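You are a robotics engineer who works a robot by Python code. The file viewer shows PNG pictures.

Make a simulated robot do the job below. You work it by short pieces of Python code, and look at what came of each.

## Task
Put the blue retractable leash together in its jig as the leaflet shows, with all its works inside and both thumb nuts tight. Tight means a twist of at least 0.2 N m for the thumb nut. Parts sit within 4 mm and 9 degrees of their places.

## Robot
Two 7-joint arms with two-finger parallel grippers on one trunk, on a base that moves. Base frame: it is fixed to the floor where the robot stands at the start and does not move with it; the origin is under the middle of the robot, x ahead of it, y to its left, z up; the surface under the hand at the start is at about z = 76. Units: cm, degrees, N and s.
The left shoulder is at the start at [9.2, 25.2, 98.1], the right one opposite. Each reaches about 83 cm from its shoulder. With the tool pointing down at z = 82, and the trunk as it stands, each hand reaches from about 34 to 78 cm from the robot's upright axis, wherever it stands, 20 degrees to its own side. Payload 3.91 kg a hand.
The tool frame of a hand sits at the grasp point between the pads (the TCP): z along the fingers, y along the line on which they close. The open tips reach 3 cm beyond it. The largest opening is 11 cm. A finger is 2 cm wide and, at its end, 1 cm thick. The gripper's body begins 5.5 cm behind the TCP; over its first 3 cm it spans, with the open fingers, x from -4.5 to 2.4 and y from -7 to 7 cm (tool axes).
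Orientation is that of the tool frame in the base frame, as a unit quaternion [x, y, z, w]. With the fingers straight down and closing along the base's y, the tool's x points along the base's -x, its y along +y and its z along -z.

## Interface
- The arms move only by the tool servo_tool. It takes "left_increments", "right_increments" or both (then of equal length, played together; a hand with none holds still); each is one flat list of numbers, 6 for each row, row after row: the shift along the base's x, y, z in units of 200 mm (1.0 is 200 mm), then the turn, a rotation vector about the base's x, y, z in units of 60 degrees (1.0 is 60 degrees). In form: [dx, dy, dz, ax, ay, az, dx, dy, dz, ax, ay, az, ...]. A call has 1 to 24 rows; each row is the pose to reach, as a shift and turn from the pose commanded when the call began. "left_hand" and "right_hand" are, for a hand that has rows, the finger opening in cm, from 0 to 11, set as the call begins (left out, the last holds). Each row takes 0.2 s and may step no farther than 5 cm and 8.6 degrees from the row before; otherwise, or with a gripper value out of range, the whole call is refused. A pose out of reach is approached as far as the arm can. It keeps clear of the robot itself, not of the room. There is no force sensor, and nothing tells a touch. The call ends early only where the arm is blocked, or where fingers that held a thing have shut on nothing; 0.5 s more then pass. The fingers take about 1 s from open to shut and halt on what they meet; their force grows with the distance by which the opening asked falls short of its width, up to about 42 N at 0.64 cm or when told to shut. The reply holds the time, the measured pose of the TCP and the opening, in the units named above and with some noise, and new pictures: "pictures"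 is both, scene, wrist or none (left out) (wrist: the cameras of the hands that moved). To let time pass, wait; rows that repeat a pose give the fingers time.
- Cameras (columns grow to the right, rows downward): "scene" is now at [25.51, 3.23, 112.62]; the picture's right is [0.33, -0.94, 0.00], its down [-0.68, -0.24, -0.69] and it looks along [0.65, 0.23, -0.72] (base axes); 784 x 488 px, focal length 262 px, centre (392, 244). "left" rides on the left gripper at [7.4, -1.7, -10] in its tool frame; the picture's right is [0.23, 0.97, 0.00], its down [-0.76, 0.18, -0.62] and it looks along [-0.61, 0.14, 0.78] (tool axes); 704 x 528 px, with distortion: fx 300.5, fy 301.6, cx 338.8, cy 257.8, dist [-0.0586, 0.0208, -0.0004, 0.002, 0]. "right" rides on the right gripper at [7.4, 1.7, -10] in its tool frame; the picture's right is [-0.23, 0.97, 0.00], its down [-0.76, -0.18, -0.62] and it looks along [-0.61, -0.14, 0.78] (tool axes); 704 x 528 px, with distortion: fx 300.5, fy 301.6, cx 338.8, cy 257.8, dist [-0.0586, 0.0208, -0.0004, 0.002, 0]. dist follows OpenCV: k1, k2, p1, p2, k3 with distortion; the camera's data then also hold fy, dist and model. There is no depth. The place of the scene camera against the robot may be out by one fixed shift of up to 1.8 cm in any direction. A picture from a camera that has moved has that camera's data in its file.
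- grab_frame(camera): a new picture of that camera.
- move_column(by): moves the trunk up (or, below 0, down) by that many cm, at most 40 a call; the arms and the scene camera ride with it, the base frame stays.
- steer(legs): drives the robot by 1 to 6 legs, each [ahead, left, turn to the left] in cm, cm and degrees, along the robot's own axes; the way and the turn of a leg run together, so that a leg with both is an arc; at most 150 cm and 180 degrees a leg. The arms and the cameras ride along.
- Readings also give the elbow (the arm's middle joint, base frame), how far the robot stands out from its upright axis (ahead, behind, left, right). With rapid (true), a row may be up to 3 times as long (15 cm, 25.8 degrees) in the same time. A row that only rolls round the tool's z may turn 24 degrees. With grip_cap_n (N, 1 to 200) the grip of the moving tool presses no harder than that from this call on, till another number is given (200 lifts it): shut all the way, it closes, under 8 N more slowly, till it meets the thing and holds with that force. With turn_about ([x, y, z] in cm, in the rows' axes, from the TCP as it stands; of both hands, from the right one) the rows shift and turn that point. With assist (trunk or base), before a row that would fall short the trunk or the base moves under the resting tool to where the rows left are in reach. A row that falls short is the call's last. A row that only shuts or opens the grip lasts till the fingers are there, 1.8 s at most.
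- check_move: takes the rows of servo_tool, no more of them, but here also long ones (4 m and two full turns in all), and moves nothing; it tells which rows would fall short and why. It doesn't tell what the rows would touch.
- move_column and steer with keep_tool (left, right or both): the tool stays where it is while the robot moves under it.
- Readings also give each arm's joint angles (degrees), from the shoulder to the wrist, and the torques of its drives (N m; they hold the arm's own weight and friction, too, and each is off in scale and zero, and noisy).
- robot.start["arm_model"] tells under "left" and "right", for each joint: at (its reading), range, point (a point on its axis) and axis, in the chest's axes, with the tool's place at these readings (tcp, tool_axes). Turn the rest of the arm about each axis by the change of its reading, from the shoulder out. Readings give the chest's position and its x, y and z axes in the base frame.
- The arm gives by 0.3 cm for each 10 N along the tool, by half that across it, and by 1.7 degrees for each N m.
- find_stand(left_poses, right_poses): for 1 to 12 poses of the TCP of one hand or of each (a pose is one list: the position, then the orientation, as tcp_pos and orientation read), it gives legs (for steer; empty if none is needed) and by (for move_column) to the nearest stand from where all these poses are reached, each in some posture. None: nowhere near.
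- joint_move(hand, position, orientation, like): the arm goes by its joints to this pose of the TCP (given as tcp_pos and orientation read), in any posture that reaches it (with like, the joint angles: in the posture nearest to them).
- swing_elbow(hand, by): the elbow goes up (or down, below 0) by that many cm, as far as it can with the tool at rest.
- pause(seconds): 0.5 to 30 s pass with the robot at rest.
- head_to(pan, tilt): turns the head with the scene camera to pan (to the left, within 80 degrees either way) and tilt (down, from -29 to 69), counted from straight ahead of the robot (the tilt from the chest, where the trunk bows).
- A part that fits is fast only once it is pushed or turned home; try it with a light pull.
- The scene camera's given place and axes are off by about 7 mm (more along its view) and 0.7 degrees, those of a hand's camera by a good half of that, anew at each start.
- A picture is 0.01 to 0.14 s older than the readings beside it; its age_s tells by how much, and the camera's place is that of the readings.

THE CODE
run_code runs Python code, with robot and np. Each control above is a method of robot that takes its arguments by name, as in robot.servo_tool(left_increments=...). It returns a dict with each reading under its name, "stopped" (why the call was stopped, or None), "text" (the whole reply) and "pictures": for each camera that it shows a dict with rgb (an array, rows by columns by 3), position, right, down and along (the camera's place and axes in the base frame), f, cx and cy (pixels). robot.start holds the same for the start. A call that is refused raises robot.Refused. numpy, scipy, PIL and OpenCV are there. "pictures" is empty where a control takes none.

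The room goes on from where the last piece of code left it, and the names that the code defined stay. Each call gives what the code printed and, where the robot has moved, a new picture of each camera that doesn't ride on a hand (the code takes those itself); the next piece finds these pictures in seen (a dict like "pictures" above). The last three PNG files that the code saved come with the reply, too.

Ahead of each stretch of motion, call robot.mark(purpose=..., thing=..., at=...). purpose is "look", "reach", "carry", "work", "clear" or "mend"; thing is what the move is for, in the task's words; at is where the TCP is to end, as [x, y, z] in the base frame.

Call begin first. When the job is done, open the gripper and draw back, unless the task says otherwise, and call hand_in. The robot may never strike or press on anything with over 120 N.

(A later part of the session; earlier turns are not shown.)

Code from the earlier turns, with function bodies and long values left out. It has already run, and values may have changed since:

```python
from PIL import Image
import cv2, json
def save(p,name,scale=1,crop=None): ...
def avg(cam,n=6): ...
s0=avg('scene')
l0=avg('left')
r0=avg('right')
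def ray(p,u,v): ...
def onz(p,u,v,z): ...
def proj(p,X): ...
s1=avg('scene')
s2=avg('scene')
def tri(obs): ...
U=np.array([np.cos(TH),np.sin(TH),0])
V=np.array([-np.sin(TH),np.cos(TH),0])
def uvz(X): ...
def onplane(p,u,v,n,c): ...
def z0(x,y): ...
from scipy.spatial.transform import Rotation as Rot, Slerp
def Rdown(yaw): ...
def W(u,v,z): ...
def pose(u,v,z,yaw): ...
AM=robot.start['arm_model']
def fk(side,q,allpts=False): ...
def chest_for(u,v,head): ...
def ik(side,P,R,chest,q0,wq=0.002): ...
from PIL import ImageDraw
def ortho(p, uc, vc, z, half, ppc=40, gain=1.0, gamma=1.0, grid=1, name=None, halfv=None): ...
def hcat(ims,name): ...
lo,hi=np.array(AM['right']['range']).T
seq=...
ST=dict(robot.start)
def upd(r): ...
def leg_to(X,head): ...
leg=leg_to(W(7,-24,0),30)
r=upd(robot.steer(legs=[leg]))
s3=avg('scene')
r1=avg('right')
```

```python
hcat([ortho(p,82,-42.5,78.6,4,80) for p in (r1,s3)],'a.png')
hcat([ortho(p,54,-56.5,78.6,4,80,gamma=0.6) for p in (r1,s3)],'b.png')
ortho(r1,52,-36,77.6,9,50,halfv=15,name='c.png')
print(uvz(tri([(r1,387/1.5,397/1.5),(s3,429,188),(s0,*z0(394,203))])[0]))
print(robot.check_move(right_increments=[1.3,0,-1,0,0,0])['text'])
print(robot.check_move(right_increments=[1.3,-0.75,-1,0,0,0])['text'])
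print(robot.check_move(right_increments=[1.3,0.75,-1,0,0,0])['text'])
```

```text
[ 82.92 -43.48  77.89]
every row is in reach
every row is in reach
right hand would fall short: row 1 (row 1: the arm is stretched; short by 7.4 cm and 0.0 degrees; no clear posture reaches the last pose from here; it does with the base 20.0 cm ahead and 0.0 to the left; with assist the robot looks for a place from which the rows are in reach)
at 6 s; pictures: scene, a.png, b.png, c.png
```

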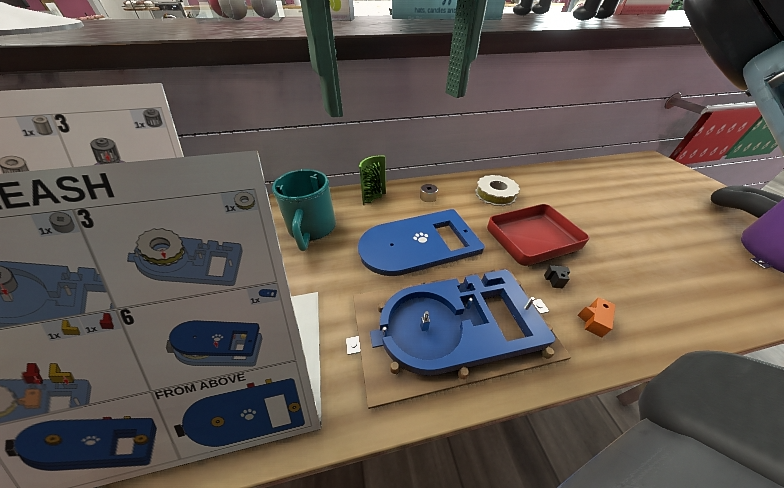

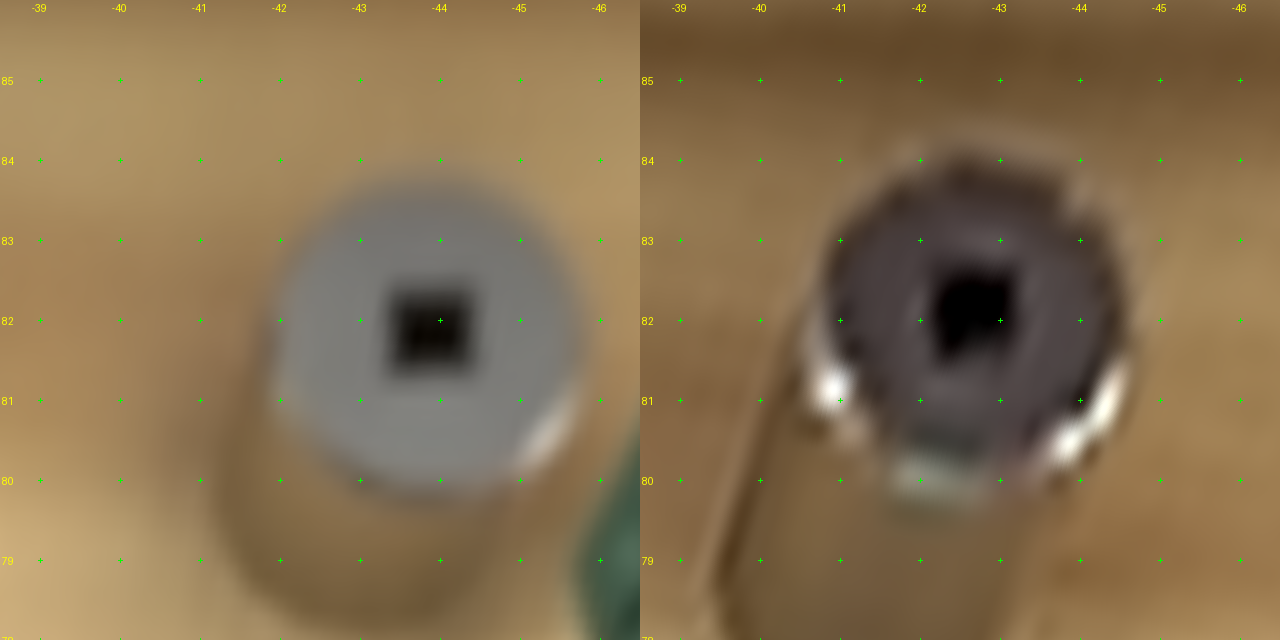

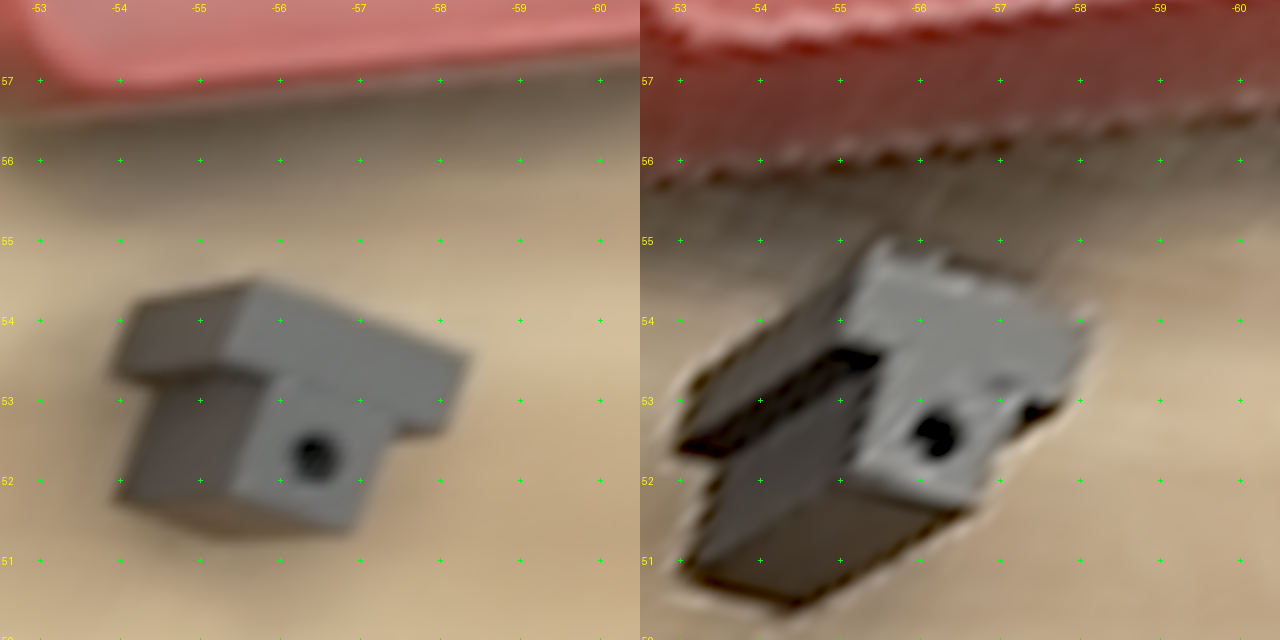

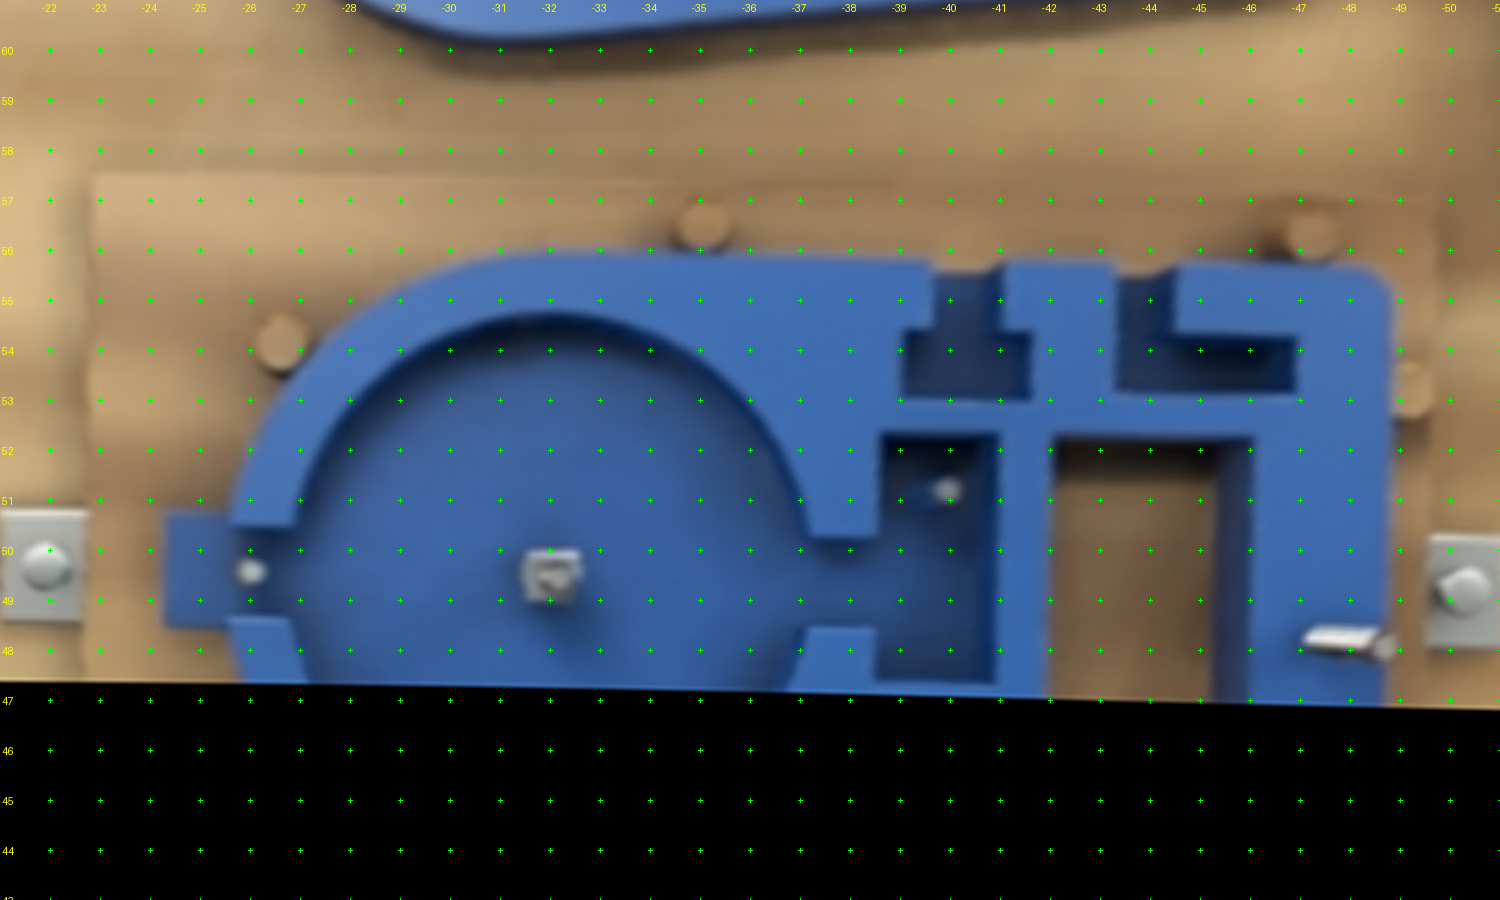

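```python
CMD={s:[np.array(ST[s+'_tcp_pos'],float),Rdown(29.9)] for s in ('left','right')}
def Rt(yaw,pitch=0): # table-relative yaw; pitch about the tool's y
    return Rdown(17.4+yaw)*Rot.from_euler('y',pitch,degrees=True)
def yaw_of(R):
    y=R.as_matrix()[:,1]; return (np.degrees(np.arctan2(-y[0],y[1]))-17.4+180)%360-180
def dense(side,wps,blend=4.0,start=None):
    P0,R0=start or CMD[side]
    Ps=[P0]+[W(*w[:3]) for w in wps]; Rs=[R0]+[w[3] if isinstance(w[3],Rot) else Rt(*w[3:]) for w in wps]
    n=len(Ps); sl=Slerp(np.arange(n),Rot.concatenate(Rs))
    L=[np.linalg.norm(Ps[i+1]-Ps[i]) for i in range(n-1)]
    def lin(s):
        i=min(int(s),n-2); return Ps[i]+(s-i)*(Ps[i+1]-Ps[i])
    S=np.linspace(0,n-1,200*(n-1)+1); P=np.array([lin(s) for s in S])
    for i in range(1,n-1):
        if min(L[i-1],L[i])<1e-6: continue
        a=min(0.5,blend/L[i-1]); b=min(0.5,blend/L[i]); A=lin(i-a); B=lin(i+b)
        for k in np.where((S>i-a)&(S<i+b))[0]:
            t=0.5*(S[k]-i+a)/a if S[k]<i else 0.5+0.5*(S[k]-i)/b
            P[k]=(1-t)**2*A+2*t*(1-t)*Ps[i]+t*t*B
    return P,sl(S)
def cost(P,R,v,w):
    d=np.linalg.norm(np.diff(P,axis=0),axis=1)/v; a=np.degrees((R[1:]*R[:-1].inv()).magnitude())/w
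    return np.r_[0,np.cumsum(np.maximum(d,a)+1e-9)]
def profile(n,ramp=2.5):
    t=np.arange(n)+0.5; s=np.minimum(1,np.minimum(t,n-t)/ramp); return np.cumsum(s)/s.sum()
def mkrows(side,P,R,c,n):
    P0,R0=CMD[side]; rows=[]
    for s in profile(n):
        x=np.interp(s*c[-1],c,np.arange(len(c))); k=int(round(x))
        rows+=list((P[k]-P0)/20)+list(np.degrees((R[k]*R0.inv()).as_rotvec())/60)
    return [float(x) for x in rows]
def report(r,sides):
    for s in sides:
        R=Rot.from_quat(r[s+'_orientation'])
        print(s,'t',r['time_s'],'tcp',uvz(r[s+'_tcp_pos']),'yaw %.1f'%yaw_of(R),'cmd',uvz(CMD[s][0]),'err',uvz(np.array(r[s+'_tcp_pos'])-CMD[s][0]),'rot err',uvz(np.degrees((R*CMD[s][1].inv()).as_rotvec())),'grip',r[s+'_grip_width'])
        print('   q',r[s+'_joint angles'],'tau',r[s+'_joint torques'],'elbow',uvz(r[s+'_elbow']),'chest',r['chest position'])
    if r['stopped']: print('STOPPED',r['stopped']); print(r['text'])
LOG=[]
def go(left=None,right=None,lh=None,rh=None,v=4.2,w=7.5,blend=4.0,check=False,nmin=1,**kw):
    D={s:dense(s,p,blend) for s,p in (('left',left),('right',right)) if p}
    Cs={s:cost(*D[s],v,w) for s in D}
    T=max(c[-1] for c in Cs.values()); n=nmin
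    while np.diff(np.r_[0,profile(n)]).max()*T>1.0: n+=1
    if T>0.5: n=max(n,3)
    if n>24: raise Exception('too long %d'%n)
    a={s+'_increments':mkrows(s,*D[s],Cs[s],n) for s in D}
    t=robot.check_move(**a)['text']
    if check or 'every row is in reach' not in t:
        print(n,'rows:',t)
        if check: return
        if not kw.pop('force',False): raise Exception('not in reach')
    kw.pop('force',None)
    if lh is not None: a['left_hand']=lh
    if rh is not None: a['right_hand']=rh
    r=upd(robot.servo_tool(**a,**kw))
    for s in D: CMD[s]=[D[s][0][-1].copy(),D[s][1][-1]]
    report(r,D); LOG.append((dict(ST),{s:list(CMD[s]) for s in CMD}))
    if r['stopped']:
        for s in D: CMD[s]=[np.array(r[s+'_tcp_pos'],float),Rot.from_quat(r[s+'_orientation'])]
    return r
def mark(purpose,thing,u,v,z): robot.mark(purpose=purpose,thing=thing,at=[round(float(x),1) for x in W(u,v,z)])
VIEWS={}
def shot(side,name,n=6):
    p=avg(side,n); p['cam']=side; p['name']=name
    if side!='scene':
        p['tcp']=np.array(ST[side+'_tcp_pos'],float); p['quat']=np.array(ST[side+'_orientation'],float); p['grip']=ST[side+'_grip_width']; p['cmd']=list(CMD[side]); p['st']=dict(ST)
    VIEWS[name]=p; return p
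for p,n,st,s in ((r0,'r0',robot.start,'right'),(r1,'r1',ST,'right'),(l0,'l0',robot.start,'left')):
    p.update(cam=s,name=n,tcp=np.array(st[s+'_tcp_pos'],float),quat=np.array(st[s+'_orientation'],float),grip=11.0,st=dict(st)); p['cmd']=[p['tcp'],Rot.from_quat(p['quat'])]; VIEWS[n]=p
for p,n in ((s0,'s0'),(s1,'s1'),(s2,'s2'),(s3,'s3')): p.update(cam='scene',name=n); VIEWS[n]=p
mark('reach','spring drum of the leash',82.2,-43.5,80.0)
r=go(right=[(81.0,-43.3,86.5,0)],rh=7.0)
r2=shot('right','r2'); save(r2,'a.png',2)
ortho(r2,82,-43.5,78.6,4,100,name='b.png')
```

```text
right t 8.8 tcp [ 81.   -43.32  86.37] yaw 0.1 cmd [ 81.  -43.3  86.5] err [ 0.   -0.02 -0.13] rot err [-0.23  0.03  0.09] grip 7.02
   q [134.3, 33.0, -91.4, 50.0, -87.1, 96.3, -150.5] tau [19.89, -0.01, 5.34, 0.66, 0.07, -0.16, -0.19] elbow [ 52.98 -55.79 101.84] chest [20.1, -17.3, 99.38]
at 9 s; pictures: scene, a.png, b.png
```

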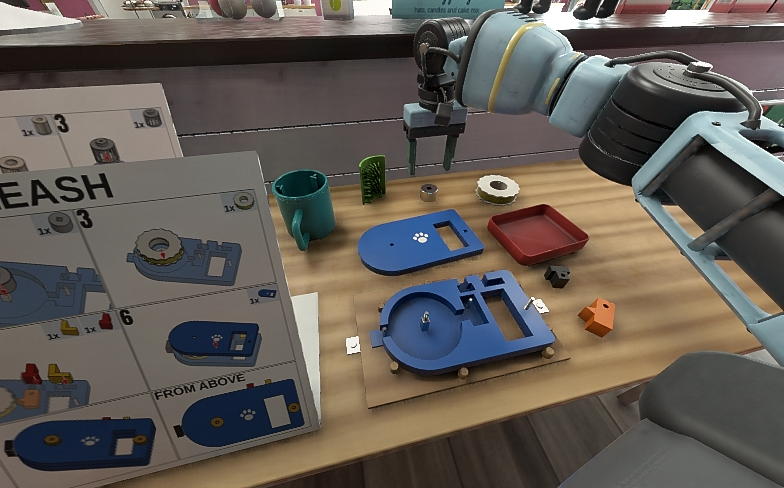

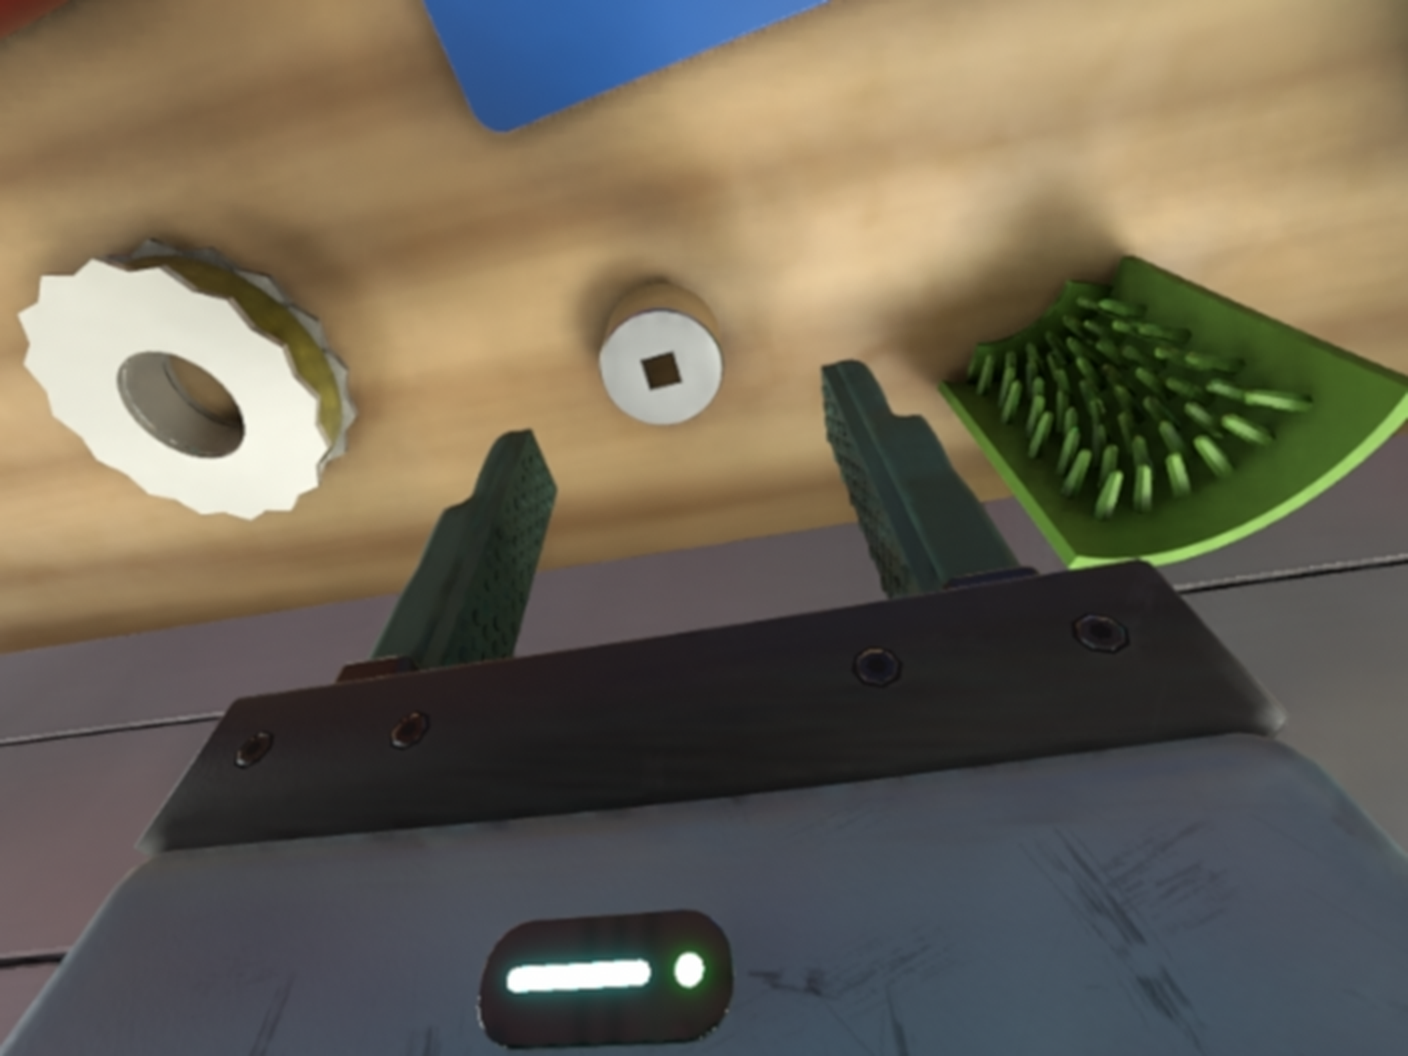

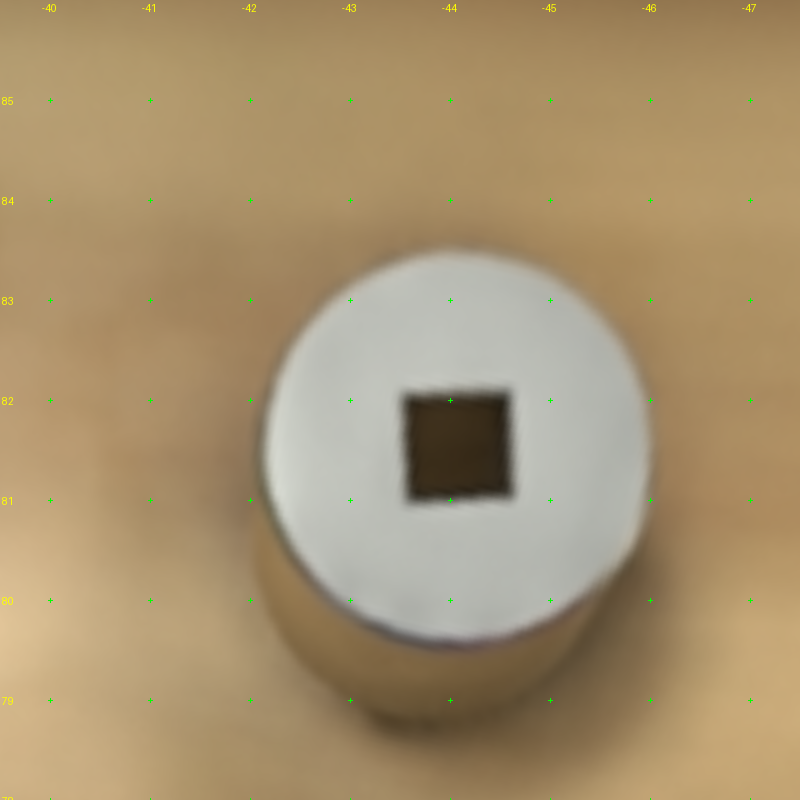

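```python
def camR(p): 
    M=np.array([p['right'],p['down'],p['along']],float).T; return Rot.from_matrix(M)
for n in ('r0','r1','r2','l0'):
    p=VIEWS[n]; R=Rot.from_quat(p['quat']); print(n,R.inv().apply(p['position']-p['tcp']),np.round((R.inv()*camR(p)).as_matrix().T,4).tolist())
def nominal(side):
    s=1 if side=='right' else -1; a=np.radians(13.1)*s; e=np.radians(38.55)
    along=np.array([-np.sin(e)*np.cos(a),-np.sin(e)*np.sin(a),np.cos(e)]); right=np.array([-np.sin(a),np.cos(a),0]); down=np.cross(along,right)
    return np.array([7.42,1.72*s,-9.97]),Rot.from_matrix(np.array([right,down,along]).T)
def mkcam(p,pos,R):
    q=dict(p); M=R.as_matrix(); q.update(position=np.array(pos),right=M[:,0],down=M[:,1],along=M[:,2]); return q
def zoom(p,c,half,scale,lines=(),pts=(),gamma=1.0,gain=1.0,ticks=5,halfy=None):
    halfy=halfy or half
    x0=int(round(c[0]-half)); y0=int(round(c[1]-halfy)); nx=int(2*half*scale); ny=int(2*halfy*scale)
    mx,my=np.meshgrid(x0+np.arange(nx)/scale,y0+np.arange(ny)/scale)
    im=cv2.remap(np.asarray(p['rgb']).astype(np.float32),mx.astype(np.float32),my.astype(np.float32),cv2.INTER_CUBIC)
    im=Image.fromarray(np.clip(255*(np.clip(im,0,255)/255*gain)**gamma,0,255).astype(np.uint8)); d=ImageDraw.Draw(im)
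    if ticks:
        for x in range(-(-x0//ticks)*ticks,x0+2*half,ticks): d.text(((x-x0)*scale-8,0),str(x),fill=(255,255,0)); d.line([(x-x0)*scale,11,(x-x0)*scale,18],fill=(255,255,0))
        for y in range(-(-y0//ticks)*ticks,y0+2*halfy,ticks): d.text((0,(y-y0)*scale-5),str(y),fill=(255,255,0)); d.line([20,(y-y0)*scale,27,(y-y0)*scale],fill=(255,255,0))
    for L in lines:
        d.line([tuple(t) for t in (np.array(L)-[x0,y0])*scale],fill=(255,0,0))
    for t in pts:
        t=(np.array(t)-[x0,y0])*scale; d.ellipse([t[0]-1.5,t[1]-1.5,t[0]+1.5,t[1]+1.5],fill=(0,255,0))
    return im
def vcat(ims,name):
    w=max(i.width for i in ims); h=sum(i.height for i in ims); o=Image.new('RGB',(w,h)); y=0
    for i in ims: o.paste(i,(0,y)); y+=i.height
    o.save(name); return o
def fingerlines(g,s): return np.array([[1,s*g/2,-3],[1,s*g/2,3],[-1,s*g/2,3],[-1,s*g/2,-3]])
rows=[]
for n in ('r1','r2'):
    p=mkcam(VIEWS[n],*nominal('right')); ims=[]
    for s in (-1,1):
        L=proj(p,fingerlines(p['grip'],s)); c=(L[1]+L[2])/2+[0,10]; print(n,s,L[1],L[2],np.round(c-35))
        ims.append(zoom(p,c,35,10,[L],gamma=0.7))
    rows.append(hcat(ims,'t.jpg'))
vcat(rows,'a.png')
```

```text
r0 [ 7.58  1.77 -9.99] [[-0.2271, 0.9739, 0.0011], [-0.7615, -0.1769, -0.6236], [-0.6071, -0.1424, 0.7818]]
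r1 [ 7.31  1.76 -9.85] [[-0.2284, 0.9736, -0.0001], [-0.7606, -0.1785, -0.6242], [-0.6077, -0.1425, 0.7813]]
r2 [  7.45   1.67 -10.11] [[-0.2265, 0.974, -0.0011], [-0.7618, -0.1779, -0.6229], [-0.6069, -0.1403, 0.7823]]
l0 [  7.32  -1.76 -10.09] [[0.2268, 0.9739, 0.001], [-0.7606, 0.1778, -0.6244], [-0.6083, 0.1409, 0.7811]]
r1 -1 [228.71 219.85] [244.9  250.62] [202. 210.]
r1 1 [452.03 172.42] [452.14 210.22] [417. 166.]
r2 -1 [265.28 211.82] [279.16 243.84] [237. 203.]
r2 1 [408.2  181.43] [411.76 217.98] [375. 175.]
at 9 s; pictures: a.png
```

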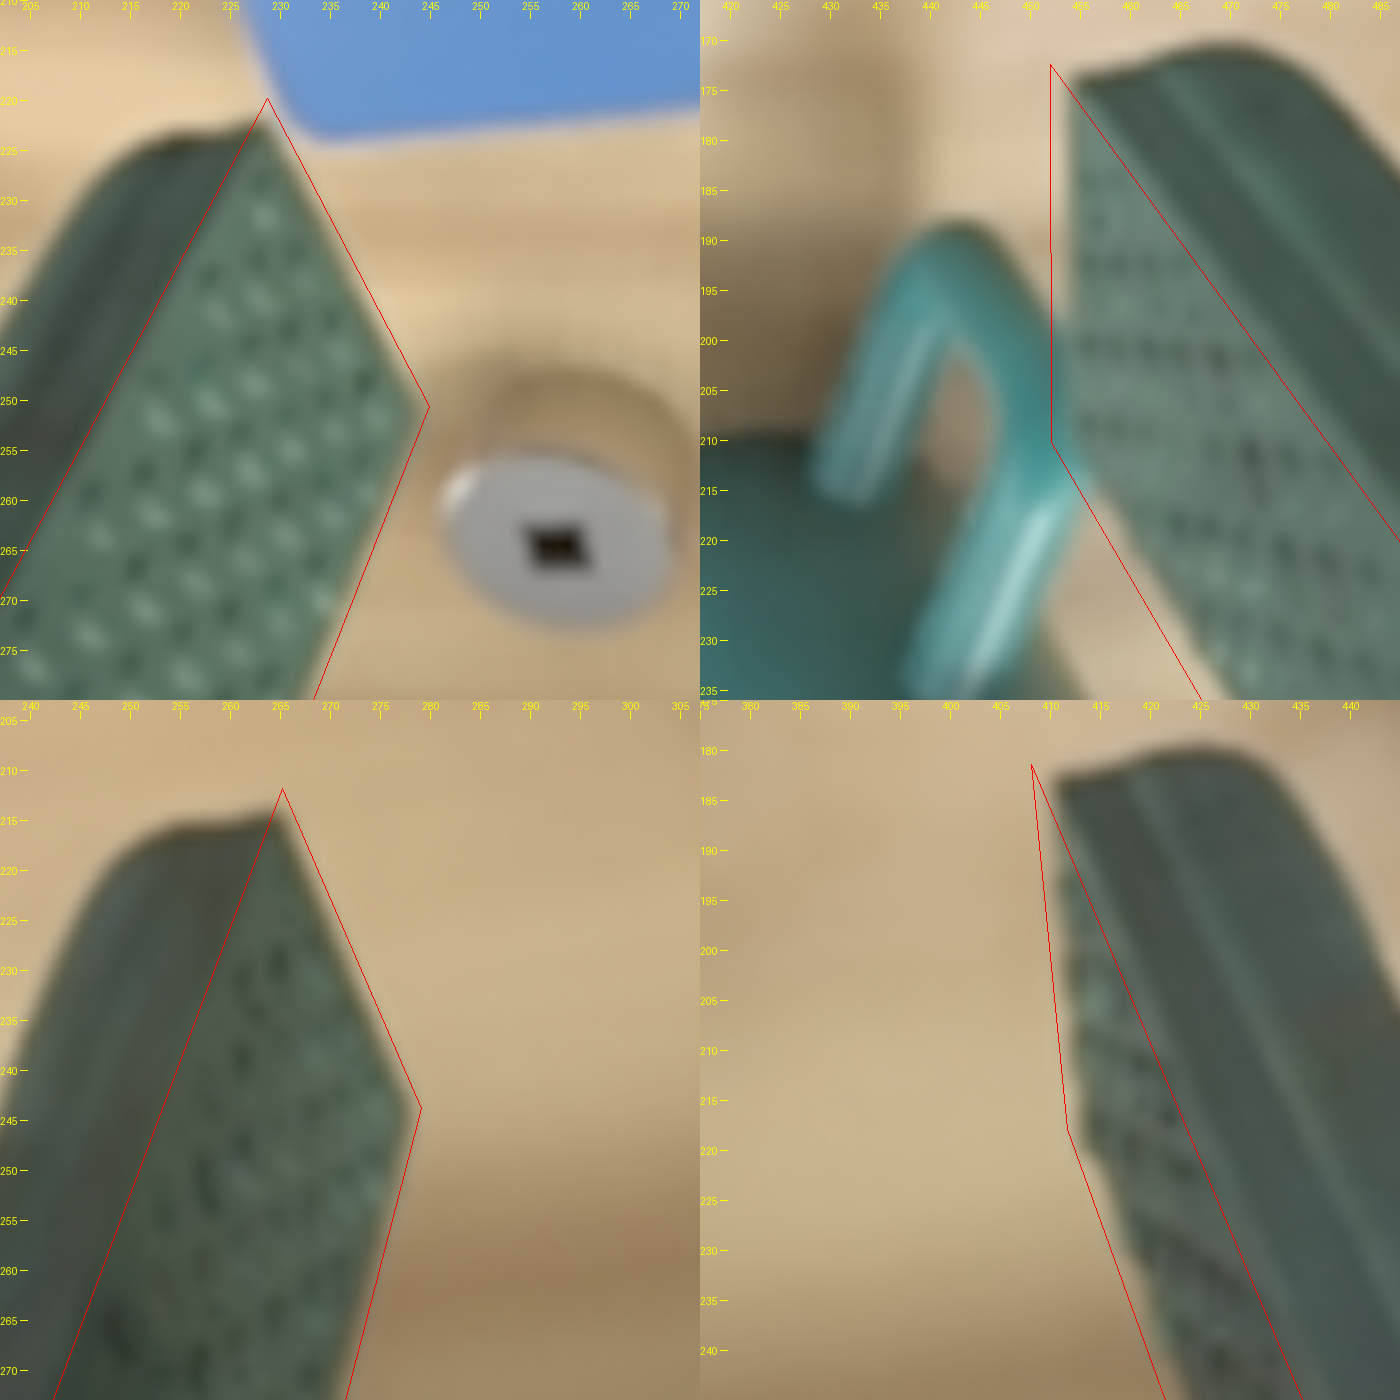

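```python
lib=r'''
from scipy.spatial import cKDTree
from scipy.ndimage import map_coordinates
P={}; PRI={}
def par(n,v,s):
    if n not in P: P[n]=float(v)
    PRI[n]=(float(v),float(s))
def pars(pre,**kw):
    for k,(v,s) in kw.items(): par(pre+'.'+k,v,s)
def vec(P,pre,ks): return np.array([P[pre+'.'+k] for k in ks])
T3=('tx','ty','tz'); R3=('rx','ry','rz')
def par6(pre,st,sr):
    for k in T3: par(pre+'.'+k,0,st)
    for k in R3: par(pre+'.'+k,0,sr)
def rv(x): return cv2.Rodrigues(np.radians(np.array(x,float)))[0]
RW=np.array([U,V,[0,0,1]]).T   # table frame -> base frame
NOM={s:(nominal(s)[0],nominal(s)[1].as_matrix()) for s in ('left','right')}
def prep(p):
    if 'base' in p: return
    if p['cam']=='scene': p['base']=(np.array(p['position'],float),camR(p).as_matrix())
    else:
        c,Rc=nominal(p['cam']); R1=Rot.from_quat(p['quat']); R2=camR(p)*Rc.inv(); R=Rot.concatenate([R1,R2]).mean()
        t=0.5*(p['tcp']+np.array(p['position'])-R.apply(c)); p['base']=(t,R.as_matrix())
    par6(p['name'],0.06,0.08)
def toolpose(P,p):
    prep(p); t,R=p['base']; return t+vec(P,p['name'],T3), rv(vec(P,p['name'],R3))@R
def mount(P,side):
    c,Rc=NOM[side]; return c+vec(P,side,T3), Rc@rv(vec(P,side,R3))
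def cal(p,P_=None,tool=False):
    P_=P if P_ is None else P_
    t,R=toolpose(P_,p)
    if p['cam']=='scene': pos=t+R@vec(P_,'scene',T3); M=R@rv(vec(P_,'scene',R3))
    else:
        c,Rc=mount(P_,p['cam']); pos,M=(c,Rc) if tool else (t+R@c,R@Rc)
    q=dict(p); q.update(position=pos,right=M[:,0],down=M[:,1],along=M[:,2]); return q
def rect(a0,a1,b0,b1): return np.array([[a0,b0],[a1,b0],[a1,b1],[a0,b1]],float)
def arc(c,r,t0,t1,n):
    t=np.radians(np.linspace(t0,t1,n)); return np.c_[c[0]+r*np.cos(t),c[1]+r*np.sin(t)]
def circ(c,r,n=64): return arc(c,r,0,360,n+1)[:-1]
def prism(add,sub,z0,z1,e='tbv'): return dict(add=add,sub=sub,z0=z0,z1=z1,e=e)
MODEL={}; INST={}
# an instance: model, pose parameters, frame ('table' or 'tool')
def inst(name,model,u,v,z,yaw,frame='table',su=1.0,sz=1.0,sy=10,stilt=0.01,zkey=None):
    INST[name]=dict(model=model,frame=frame,zkey=zkey)
    for k in ('u','v','z','yaw','ra','rb'): P.pop(name+'.'+k,None)
    pars(name,u=(u,su),v=(v,su),z=(z,sz),yaw=(yaw,sy),ra=(0,stilt),rb=(0,stilt))
FL=np.diag([-1.,1,-1])  # hand frame (ahead, left, up) -> tool frame
def localpose(P,name):
    I=INST[name]; t=vec(P,name,'uvz'); 
    if I['zkey']: t[2]+=I['zkey'](P)
    return t,rv([P[name+'.ra'],P[name+'.rb'],0])@rv([0,0,P[name+'.yaw']])
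def ipose(P,name,p):
    if name=='fing':
        return toolpose(P,p)
    t,R=localpose(P,name); fr=INST[name]['frame']
    if fr=='table': return RW@t,RW@R
    if fr=='tool':
        tt,Rt_=toolpose(P,p); return tt+Rt_@FL@t,Rt_@FL@R
    tt,Rt_=ipose(P,fr,p); return tt+Rt_@t,Rt_@R
def prisms(P,name,p):
    if name=='fing':
        g=p['grip']/2+P['fg.dg']; w=P['fg.w']; z=P['fg.z']
        return [prism([rect(-w,w,g,g+0.3)],[],-4,z,'tv'),prism([rect(-w,w,-g-0.3,-g)],[],-4,z,'tv')]
    return MODEL[INST[name]['model']](P)
def verts(prs):
    out=[]
    for pr in prs:
        for poly in pr['add']+pr['sub']:
            n=len(poly); out+= [np.c_[poly,np.full(n,pr['z1'])],np.c_[poly,np.full(n,pr['z0'])]]
    return np.vstack(out)
def wverts(P,name,p):
    t,R=ipose(P,name,p); return verts(prisms(P,name,p))@R.T+t
def raster(pr,k=60):
    al=np.vstack(pr['add']); mn=al.min(0)-0.2; sz=((al.max(0)+0.2-mn)*k).astype(int); m=np.zeros((sz[1],sz[0]),np.uint8)
    for val,ps in ((1,pr['add']),(0,pr['sub'])):
        for poly in ps: cv2.fillPoly(m,[np.round((poly-mn)*k*16).astype(np.int32)],val,shift=4)
    def ins(xy):
        ij=np.round((xy-mn)*k).astype(int); ok=(ij>=0).all(-1)&(ij<sz).all(-1); o=np.zeros(xy.shape[:-1],bool)
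        o[ok]=m[ij[ok][:,1],ij[ok][:,0]]>0; return o
    return ins
def gripmask(p,margin=4,fingers=True):
    m=np.zeros(p['rgb'].shape[:2],np.uint8)
    if p['cam']!='scene':
        q=cal(p,tool=True); g=p['grip']/2
        boxes=[(-2.3,2.3,-5.9,5.9,-7.5,-5.5)]
        if fingers:
            for s in (-1,1): boxes+=[(-1,1,s*g,s*(g+1.0),-5.5,3),(-1,1,s*g,s*(g+1.5),-5.5,0),(-1.3,1.3,s*g,s*(g+1.6),-7,-4.9)]
        for b in boxes:
            c=np.array([[x,y,z] for x in b[0:2] for y in b[2:4] for z in b[4:6]]); cv2.fillConvexPoly(m,cv2.convexHull(np.round(proj(q,c)).astype(np.int32)),1)
        m[400:]=1
        m=cv2.dilate(m,np.ones((2*margin+1,2*margin+1),np.uint8))
    for poly in p.get('mask',[]): cv2.fillPoly(m,[np.array(poly,np.int32)],1)
    m[:4]=1; m[-4:]=1; m[:,:4]=1; m[:,-4:]=1
    return m
def samples(p,names,step=3.0,sep=3.0):
    q=cal(p); S=[]; solids=[]
    for name in names:
        if name=='fing': continue
        nm=name.lstrip('-'); t,R=ipose(P,nm,p)
        for pr in prisms(P,nm,p): solids.append((t,R,pr,raster(pr)))
    for name in names:
        nm=name.lstrip('-'); prs=prisms(P,nm,p); VL=verts(prs); VWd=wverts(P,nm,p); px=proj(q,VWd); dep=(VWd-q['position'])@q['along']; o=0; rec=[]
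        for pr in prs:
            ins=raster(pr)
            for poly in pr['add']+pr['sub']:
                n=len(poly)
                for lev,off in (('t',o),('b',o+n)):
                    if lev not in pr['e']: continue
                    acc=0
                    for i in range(n):
                        j=(i+1)%n
                        if min(dep[off+i],dep[off+j])<2: continue
                        Lp=min(np.linalg.norm(px[off+i]-px[off+j]),900); d=poly[j]-poly[i]
                        if np.linalg.norm(d)<1e-6: continue
                        nr=np.array([-d[1],d[0]])/np.linalg.norm(d)*0.04
                        ts=(np.arange(np.ceil(acc/step),(acc+Lp)/step)*step-acc)/max(Lp,1e-9); acc+=Lp
                        if len(ts)==0: continue
                        xy=poly[i]+ts[:,None]*d; ok=ins(xy+nr)!=ins(xy-nr)
                        rec+=[(off+i,off+j,t_) for t_ in ts[ok]]
                if 'v' in pr['e']:
                    for i in range(n):
                        d0=poly[i]-poly[i-1]; d1=poly[(i+1)%n]-poly[i]
                        if d0@d1>0.8*np.linalg.norm(d0)*np.linalg.norm(d1) or dep[o+i]<2: continue
                        f=ins(circ(poly[i],0.08,16)).mean()
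                        if f<0.1 or f>0.9 or 0.42<f<0.58: continue
                        k=int(min(np.linalg.norm(px[o+i]-px[o+n+i]),600)/step); rec+=[(o+i,o+n+i,(t_+.5)/k) for t_ in range(k)]
                o+=2*n
        if not rec: continue
        rec=np.array(rec); I=rec[:,0].astype(int); J=rec[:,1].astype(int); T=rec[:,2:3]
        X=VWd[I]*(1-T)+VWd[J]*T; x=proj(q,X); tg=proj(q,X+1e-3*(VWd[J]-VWd[I]))-x; tg/=np.linalg.norm(tg,axis=1)[:,None]+1e-12
        m=gripmask(p,fingers=(nm!='fing')); xi=np.round(x).astype(int)
        dd=X-q['position']; ok=(xi>=0).all(1)&(xi[:,0]<m.shape[1])&(xi[:,1]<m.shape[0])&(dd@q['along']>0.4*np.linalg.norm(dd,axis=1)); ok[ok]=m[xi[ok,1],xi[ok,0]]==0
        if nm=='fing':
            XL=VL[I]*(1-T)+VL[J]*T; g=p['grip']/2+P['fg.dg']
            ok&=(np.abs(np.abs(XL[:,1])-g)<1e-3)|((XL[:,0]>P['fg.w']-1e-3)&(XL[:,2]>P['fg.z']-1e-3))
            ok&=~((XL[:,0]>P['fg.w']-1e-3)&(XL[:,2]<P['fg.z']-1e-3))
        for t,R,pr,ins in solids:
            Xl=(X-t)@R; cl=(q['position']-t)@R; za=np.maximum(Xl[:,2]+0.15,pr['z0']); use=ok&(za<pr['z1'])
            if not use.any(): continue
            zz=za[use,None]+(pr['z1']-za[use,None])*np.linspace(0,1,14); D=cl-Xl[use]
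            xy=Xl[use,None,:2]+D[:,None,:2]*((zz-Xl[use,2:3])/D[:,2:3])[...,None]
            ok[np.where(use)[0][ins(xy).any(1)]]=False
        S.append(dict(view=p,name=nm,use=not name.startswith('-'),I=I[ok],J=J[ok],T=T[ok],x=x[ok],n=np.c_[-tg[ok,1],tg[ok,0]]))
    allx=np.vstack([s['x'] for s in S]); tree=cKDTree(allx)
    for s in S:
        good=np.ones(len(s['x']),bool)
        for k,nb in enumerate(tree.query_ball_point(s['x'],sep+0.5)):
            if np.abs((allx[nb]-s['x'][k])@s['n'][k]).max()>0.9: good[k]=False
        s['good']=good
    return S
def measure(s,R=3.0,thr=3.0):
    im=s['view']['rgb']; x=s['x']; n=s['n']; t=np.c_[n[:,1],-n[:,0]]; ds=np.arange(-R-0.5,R+0.51,0.25)
    if len(x)==0: s['ok']=np.zeros(0,bool); s['y']=x; s['mag']=np.zeros(0); return
    pr=0
    for a in (-1,0,1):
        g=(x[:,None]+ds[None,:,None]*n[:,None]+a*t[:,None]).astype(np.float32)
        pr=pr+cv2.remap(np.asarray(im,np.float32),g[...,0],g[...,1],cv2.INTER_CUBIC)/3
    G=np.linalg.norm(pr[:,4:]-pr[:,:-4],axis=2); d=ds[2:-2]
    G=cv2.GaussianBlur(G,(7,1),1.2,borderType=cv2.BORDER_REPLICATE)
    pk=np.zeros_like(G); pk[:,1:-1]=np.where((G[:,1:-1]>=G[:,:-2])&(G[:,1:-1]>G[:,2:]),G[:,1:-1],0)
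    sc=np.sqrt(pk)*np.exp(-d**2/(2*(R*0.6)**2)); k=np.clip(sc.argmax(1),1,len(d)-2); i=np.arange(len(k))
    a,b,c=G[i,k-1],G[i,k],G[i,k+1]; off=d[k]+0.25*np.clip(0.5*(a-c)/(a-2*b+c-1e-9),-1,1)
    s['y']=x+off[:,None]*n; s['ok']=(pk[i,k]>thr)&s['good']; s['mag']=b
def fit(scene,free,Rs=(6,4,2.5,2),pts=(),verbose=True,sig=0.5,step=3.0):
    for vn in scene: prep(VIEWS[vn])
    for o in pts: prep(VIEWS[o[0]])
    keys=[k for k in P if any(k==f or k.startswith(f+'.') for f in free) and PRI[k][1]>0.011]
    mu=np.array([PRI[k][0] for k in keys]); sg=np.array([PRI[k][1] for k in keys])
    for R in Rs:
        SS=[]
        for vn,names in scene.items(): SS+=[s for s in samples(VIEWS[vn],names,step) if s['use']]
        for s in SS: measure(s,R)
        def res(Q):
            out=[]; cams={}
            for s in SS:
                ok=s['ok']
                if not ok.any(): continue
                p=s['view']
                if p['name'] not in cams: cams[p['name']]=cal(p,Q)
                Vw=wverts(Q,s['name'],p); T=s['T'][ok]
                x=proj(cams[p['name']],Vw[s['I'][ok]]*(1-T)+Vw[s['J'][ok]]*T); out.append(((x-s['y'][ok])*s['n'][ok]).sum(1))
            for vn,fn,xy in pts: out.append(proj(cal(VIEWS[vn],Q),fn(Q,VIEWS[vn]))[0]-xy)
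            return np.concatenate(out)
        r=res(P); Jm=np.zeros((len(r),len(keys)))
        for i,k in enumerate(keys):
            Q=dict(P); Q[k]+=1e-4; Jm[:,i]=(res(Q)-r)/1e-4
        x0=np.array([P[k] for k in keys]); dx=np.zeros(len(keys))
        for it in range(12):
            c=max(0.45,R/2*0.7**it); e=r+Jm@dx; wt=1/(1+(e/c)**2)/sig**2
            if len(pts): wt[-2*len(pts):]=1/0.3**2
            H=Jm.T@(Jm*wt[:,None])+np.diag(1/sg**2); dx=-np.linalg.solve(H,Jm.T@(wt*r)+(x0-mu)/sg**2)
        for k,x in zip(keys,x0+dx): P[k]=float(x)
    e=r+Jm@dx; sd=np.sqrt(np.diag(np.linalg.inv(H))); SD.update(zip(keys,sd))
    if verbose:
        print('n',len(e),'median |res| %.2f'%np.median(np.abs(e)))
        grp={}
        for k,s_ in zip(keys,sd): grp.setdefault(k.split('.')[0],[]).append('%s %.2f(%.2f)'%(k.split('.')[1],P[k],s_))
        for g,l in grp.items():
            if verbose==2 or g not in VIEWS: print(g,':',', '.join(l))
    return SS
SD={}
def overlay(vn,names,c=None,half=None,scale=None,gamma=0.8,size=900,halfy=None):
    p=VIEWS[vn]; S=samples(p,names,step=1.5); x=np.vstack([s['x'] for s in S if s['use']])
    if c is None: c=(x.min(0)+x.max(0))/2
    if half is None: half=int((x.max(0)-x.min(0)).max()/2+12)
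    scale=scale or size/(2*half); im=zoom(p,c,half,scale,gamma=gamma,ticks=10 if half<90 else 50,halfy=halfy); d=ImageDraw.Draw(im)
    o=np.array([int(round(c[0]-half)),int(round(c[1]-(halfy or half)))])
    for t in (np.vstack([s['x'] for s in S])-o)*scale: d.rectangle([t[0]-.5,t[1]-.5,t[0]+.5,t[1]+.5],fill=(0,255,0))
    return im
'''
open('lib.py','w').write(lib); exec(lib)
par6('right',0.3,0.3); par6('left',0.3,0.3); par6('scene',0.8,0.6)
pars('fg',dg=(0,0.03),w=(1.0,0.03),z=(3.0,0.04))
pars('sh',Ro=(6.55,.3),Rc=(5.25,.3),L=(16.9,.5),rc=(1.0,.3),hd=(1.5,.4),hb=(1.9,.4),wa0=(-5.15,.3),wa1=(2.95,.3),wb0=(-14.1,.3),wb1=(-10.05,.3),
 pa0=(-2.05,.2),pa1=(2.98,.2),pb0=(-8.98,.2),pb1=(-6.6,.2),ch=(0.9,.2),gg=(0.9,.2),ra0=(3.6,.2),ra1=(5.0,.2),rb=(-8.3,.2),rw=(1.28,.2),rn=(0.72,.2),
 ya0=(3.8,.2),ya1=(5.0,.2),yb0=(-14.9,.2),yb1=(-11.28,.2),yn=(1.2,.2),hp=(0.48,.1),zp=(1.2,.4),tw=(1.1,.2),tb=(7.9,.3))
def outline(Ro,L,rc): return np.vstack([arc((0,0),Ro,0,180,49),arc((-Ro+rc,-L+rc),rc,180,270,7),arc((Ro-rc,-L+rc),rc,270,360,7)])
def m_shell(P):
    g=lambda k:P['sh.'+k]
    out=outline(g('Ro'),g('L'),g('rc')); win=rect(g('wa0'),g('wa1'),g('wb0'),g('wb1'))
    rb,rw,rn=g('rb'),g('rw'),g('rn')
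    red=np.array([[g('ra0'),rb-rw],[g('ra1'),rb-rw],[g('ra1'),rb-rn],[7.5,rb-rn],[7.5,rb+rn],[g('ra1'),rb+rn],[g('ra1'),rb+rw],[g('ra0'),rb+rw]])
    yel=np.array([[g('ya0'),g('yb0')],[g('ya1'),g('yb0')],[g('ya1'),g('yb1')-g('yn')],[7.5,g('yb1')-g('yn')],[7.5,g('yb1')],[g('ya0'),g('yb1')]])
    pw=np.array([[g('pa0'),g('pb0')],[g('pa1'),g('pb0')],[g('pa1'),g('pb1')],[g('ch'),g('pb1')],[g('ch'),-4],[-g('ch'),-4],[-g('ch'),g('pb1')],[g('pa0'),g('pb1')]])
    hp=g('hp')
    return [prism([out],[win,circ((0,0),g('Rc'),96),red,yel,pw,rect(-g('gg'),g('gg'),4,8)],-g('hd'),0,'t'),
            prism([out],[win],-g('hb'),-g('hd'),''),
            prism([rect(-g('tw'),g('tw'),6.3,g('tb'))],[],-g('hb'),-g('hd'),'t'),
            prism([rect(-hp,hp,-hp,hp)],[],-g('hd'),g('zp'),'bv')]
MODEL['shell']=m_shell
inst('shell','shell',49.55,-32.1,77.7,-0.7)
par('T.z',75.7,0.5)
pars('dr',r=(1.95,.2),h=(2.8,.3),s=(0.54,.1))
MODEL['drum']=lambda P:[prism([circ((0,0),P['dr.r'])],[rect(-P['dr.s'],P['dr.s'],-P['dr.s'],P['dr.s'])],0,P['dr.h'],'tb')]
TZ=lambda P:P['T.z']
inst('drum','drum',81.7,-43.9,0,2,sz=0.01,zkey=TZ)
ortho(r1,68.5,-36,77.5,9,50,halfv=15,name='c.png')
import time; t0=time.time()
P['scene.tx']=0.5
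fit({'r0':['shell'],'r1':['shell','fing'],'r2':['fing'],'s0':['shell'],'s2':['shell'],'s3':['shell']},['shell','scene','right'],Rs=(4,3))
fit({'r0':['shell'],'r1':['shell','fing','drum'],'r2':['drum','fing'],'s0':['shell'],'s2':['shell'],'s3':['shell']},['shell','sh','scene','right','fg','drum','dr','T','r0','r1','r2','s0','s2','s3'],Rs=(3,2.5,2),verbose=2)
print(time.time()-t0)
hcat([overlay('r0',['shell'],size=800),overlay('s3',['shell'],size=800)],'a.png')
hcat([overlay(n,['drum'],size=500) for n in ('r1','r2','s3')],'b.png')
```

```text
n 1537 median |res| 0.26
right : tx -0.21(0.01), ty 0.02(0.01), tz 0.35(0.01), rx 0.43(0.04), ry -0.49(0.04), rz -1.04(0.03)
scene : tx 1.43(0.03), ty 0.78(0.06), tz 0.70(0.03), rx 0.32(0.07), ry -0.06(0.04), rz 0.22(0.04)
shell : u 49.31(0.02), v -32.70(0.02), z 77.36(0.02), yaw -0.15(0.05)
n 1640 median |res| 0.10
right : tx -0.09(0.02), ty -0.03(0.02), tz -0.00(0.05), rx 0.45(0.09), ry -0.05(0.07), rz -0.02(0.05)
scene : tx 0.41(0.09), ty 0.53(0.11), tz 0.53(0.08), rx 0.34(0.10), ry 0.66(0.10), rz 0.60(0.08)
fg : dg 0.04(0.01), w 0.96(0.01), z 3.00(0.04)
sh : Ro 6.43(0.02), Rc 5.22(0.01), L 16.60(0.05), rc 0.87(0.08), hd 1.59(0.04), hb 1.90(0.40), wa0 -5.03(0.02), wa1 2.99(0.02), wb0 -13.87(0.04), wb1 -9.88(0.03), pa0 -2.00(0.02), pa1 2.98(0.02), pb0 -8.84(0.03), pb1 -6.47(0.02), ch 0.90(0.02), gg 0.90(0.02), ra0 3.65(0.02), ra1 5.00(0.20), rb -8.16(0.03), rw 1.28(0.02), rn 0.69(0.02), ya0 3.86(0.02), ya1 5.02(0.02), yb0 -14.68(0.06), yb1 -11.10(0.04), yn 1.16(0.04), hp 0.46(0.01), zp 1.20(0.40), tw 1.21(0.02), tb 7.86(0.03)
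shell : u 49.25(0.06), v -32.08(0.05), z 78.18(0.12), yaw -0.95(0.08)
T : z 76.02(0.20)
dr : r 1.98(0.02), h 2.58(0.06), s 0.51(0.02)
drum : u 81.61(0.11), v -43.89(0.06), yaw 5.51(3.61)
r0 : tx -0.02(0.05), ty 0.03(0.05), tz -0.04(0.05), rx 0.05(0.07), ry 0.05(0.07), rz 0.07(0.06)
r1 : tx 0.05(0.05), ty 0.02(0.04), tz 0.08(0.05), rx -0.02(0.07), ry -0.08(0.07), rz 0.06(0.06)
r2 : tx -0.04(0.06), ty -0.07(0.05), tz -0.04(0.06), rx -0.02(0.08), ry 0.01(0.08), rz -0.00(0.08)
s0 : tx -0.00(0.05), ty 0.01(0.05), tz 0.02(0.05), rx -0.01(0.06), ry -0.01(0.06), rz -0.01(0.06)
s2 : tx -0.04(0.05), ty 0.05(0.05), tz -0.00(0.05), rx 0.04(0.07), ry 0.02(0.07), rz 0.02(0.07)
s3 : tx 0.06(0.05), ty -0.03(0.05), tz -0.02(0.05), rx -0.01(0.06), ry -0.03(0.06), rz -0.02(0.06)
1.460899829864502
at 9 s; pictures: c.png, a.png, b.png
```

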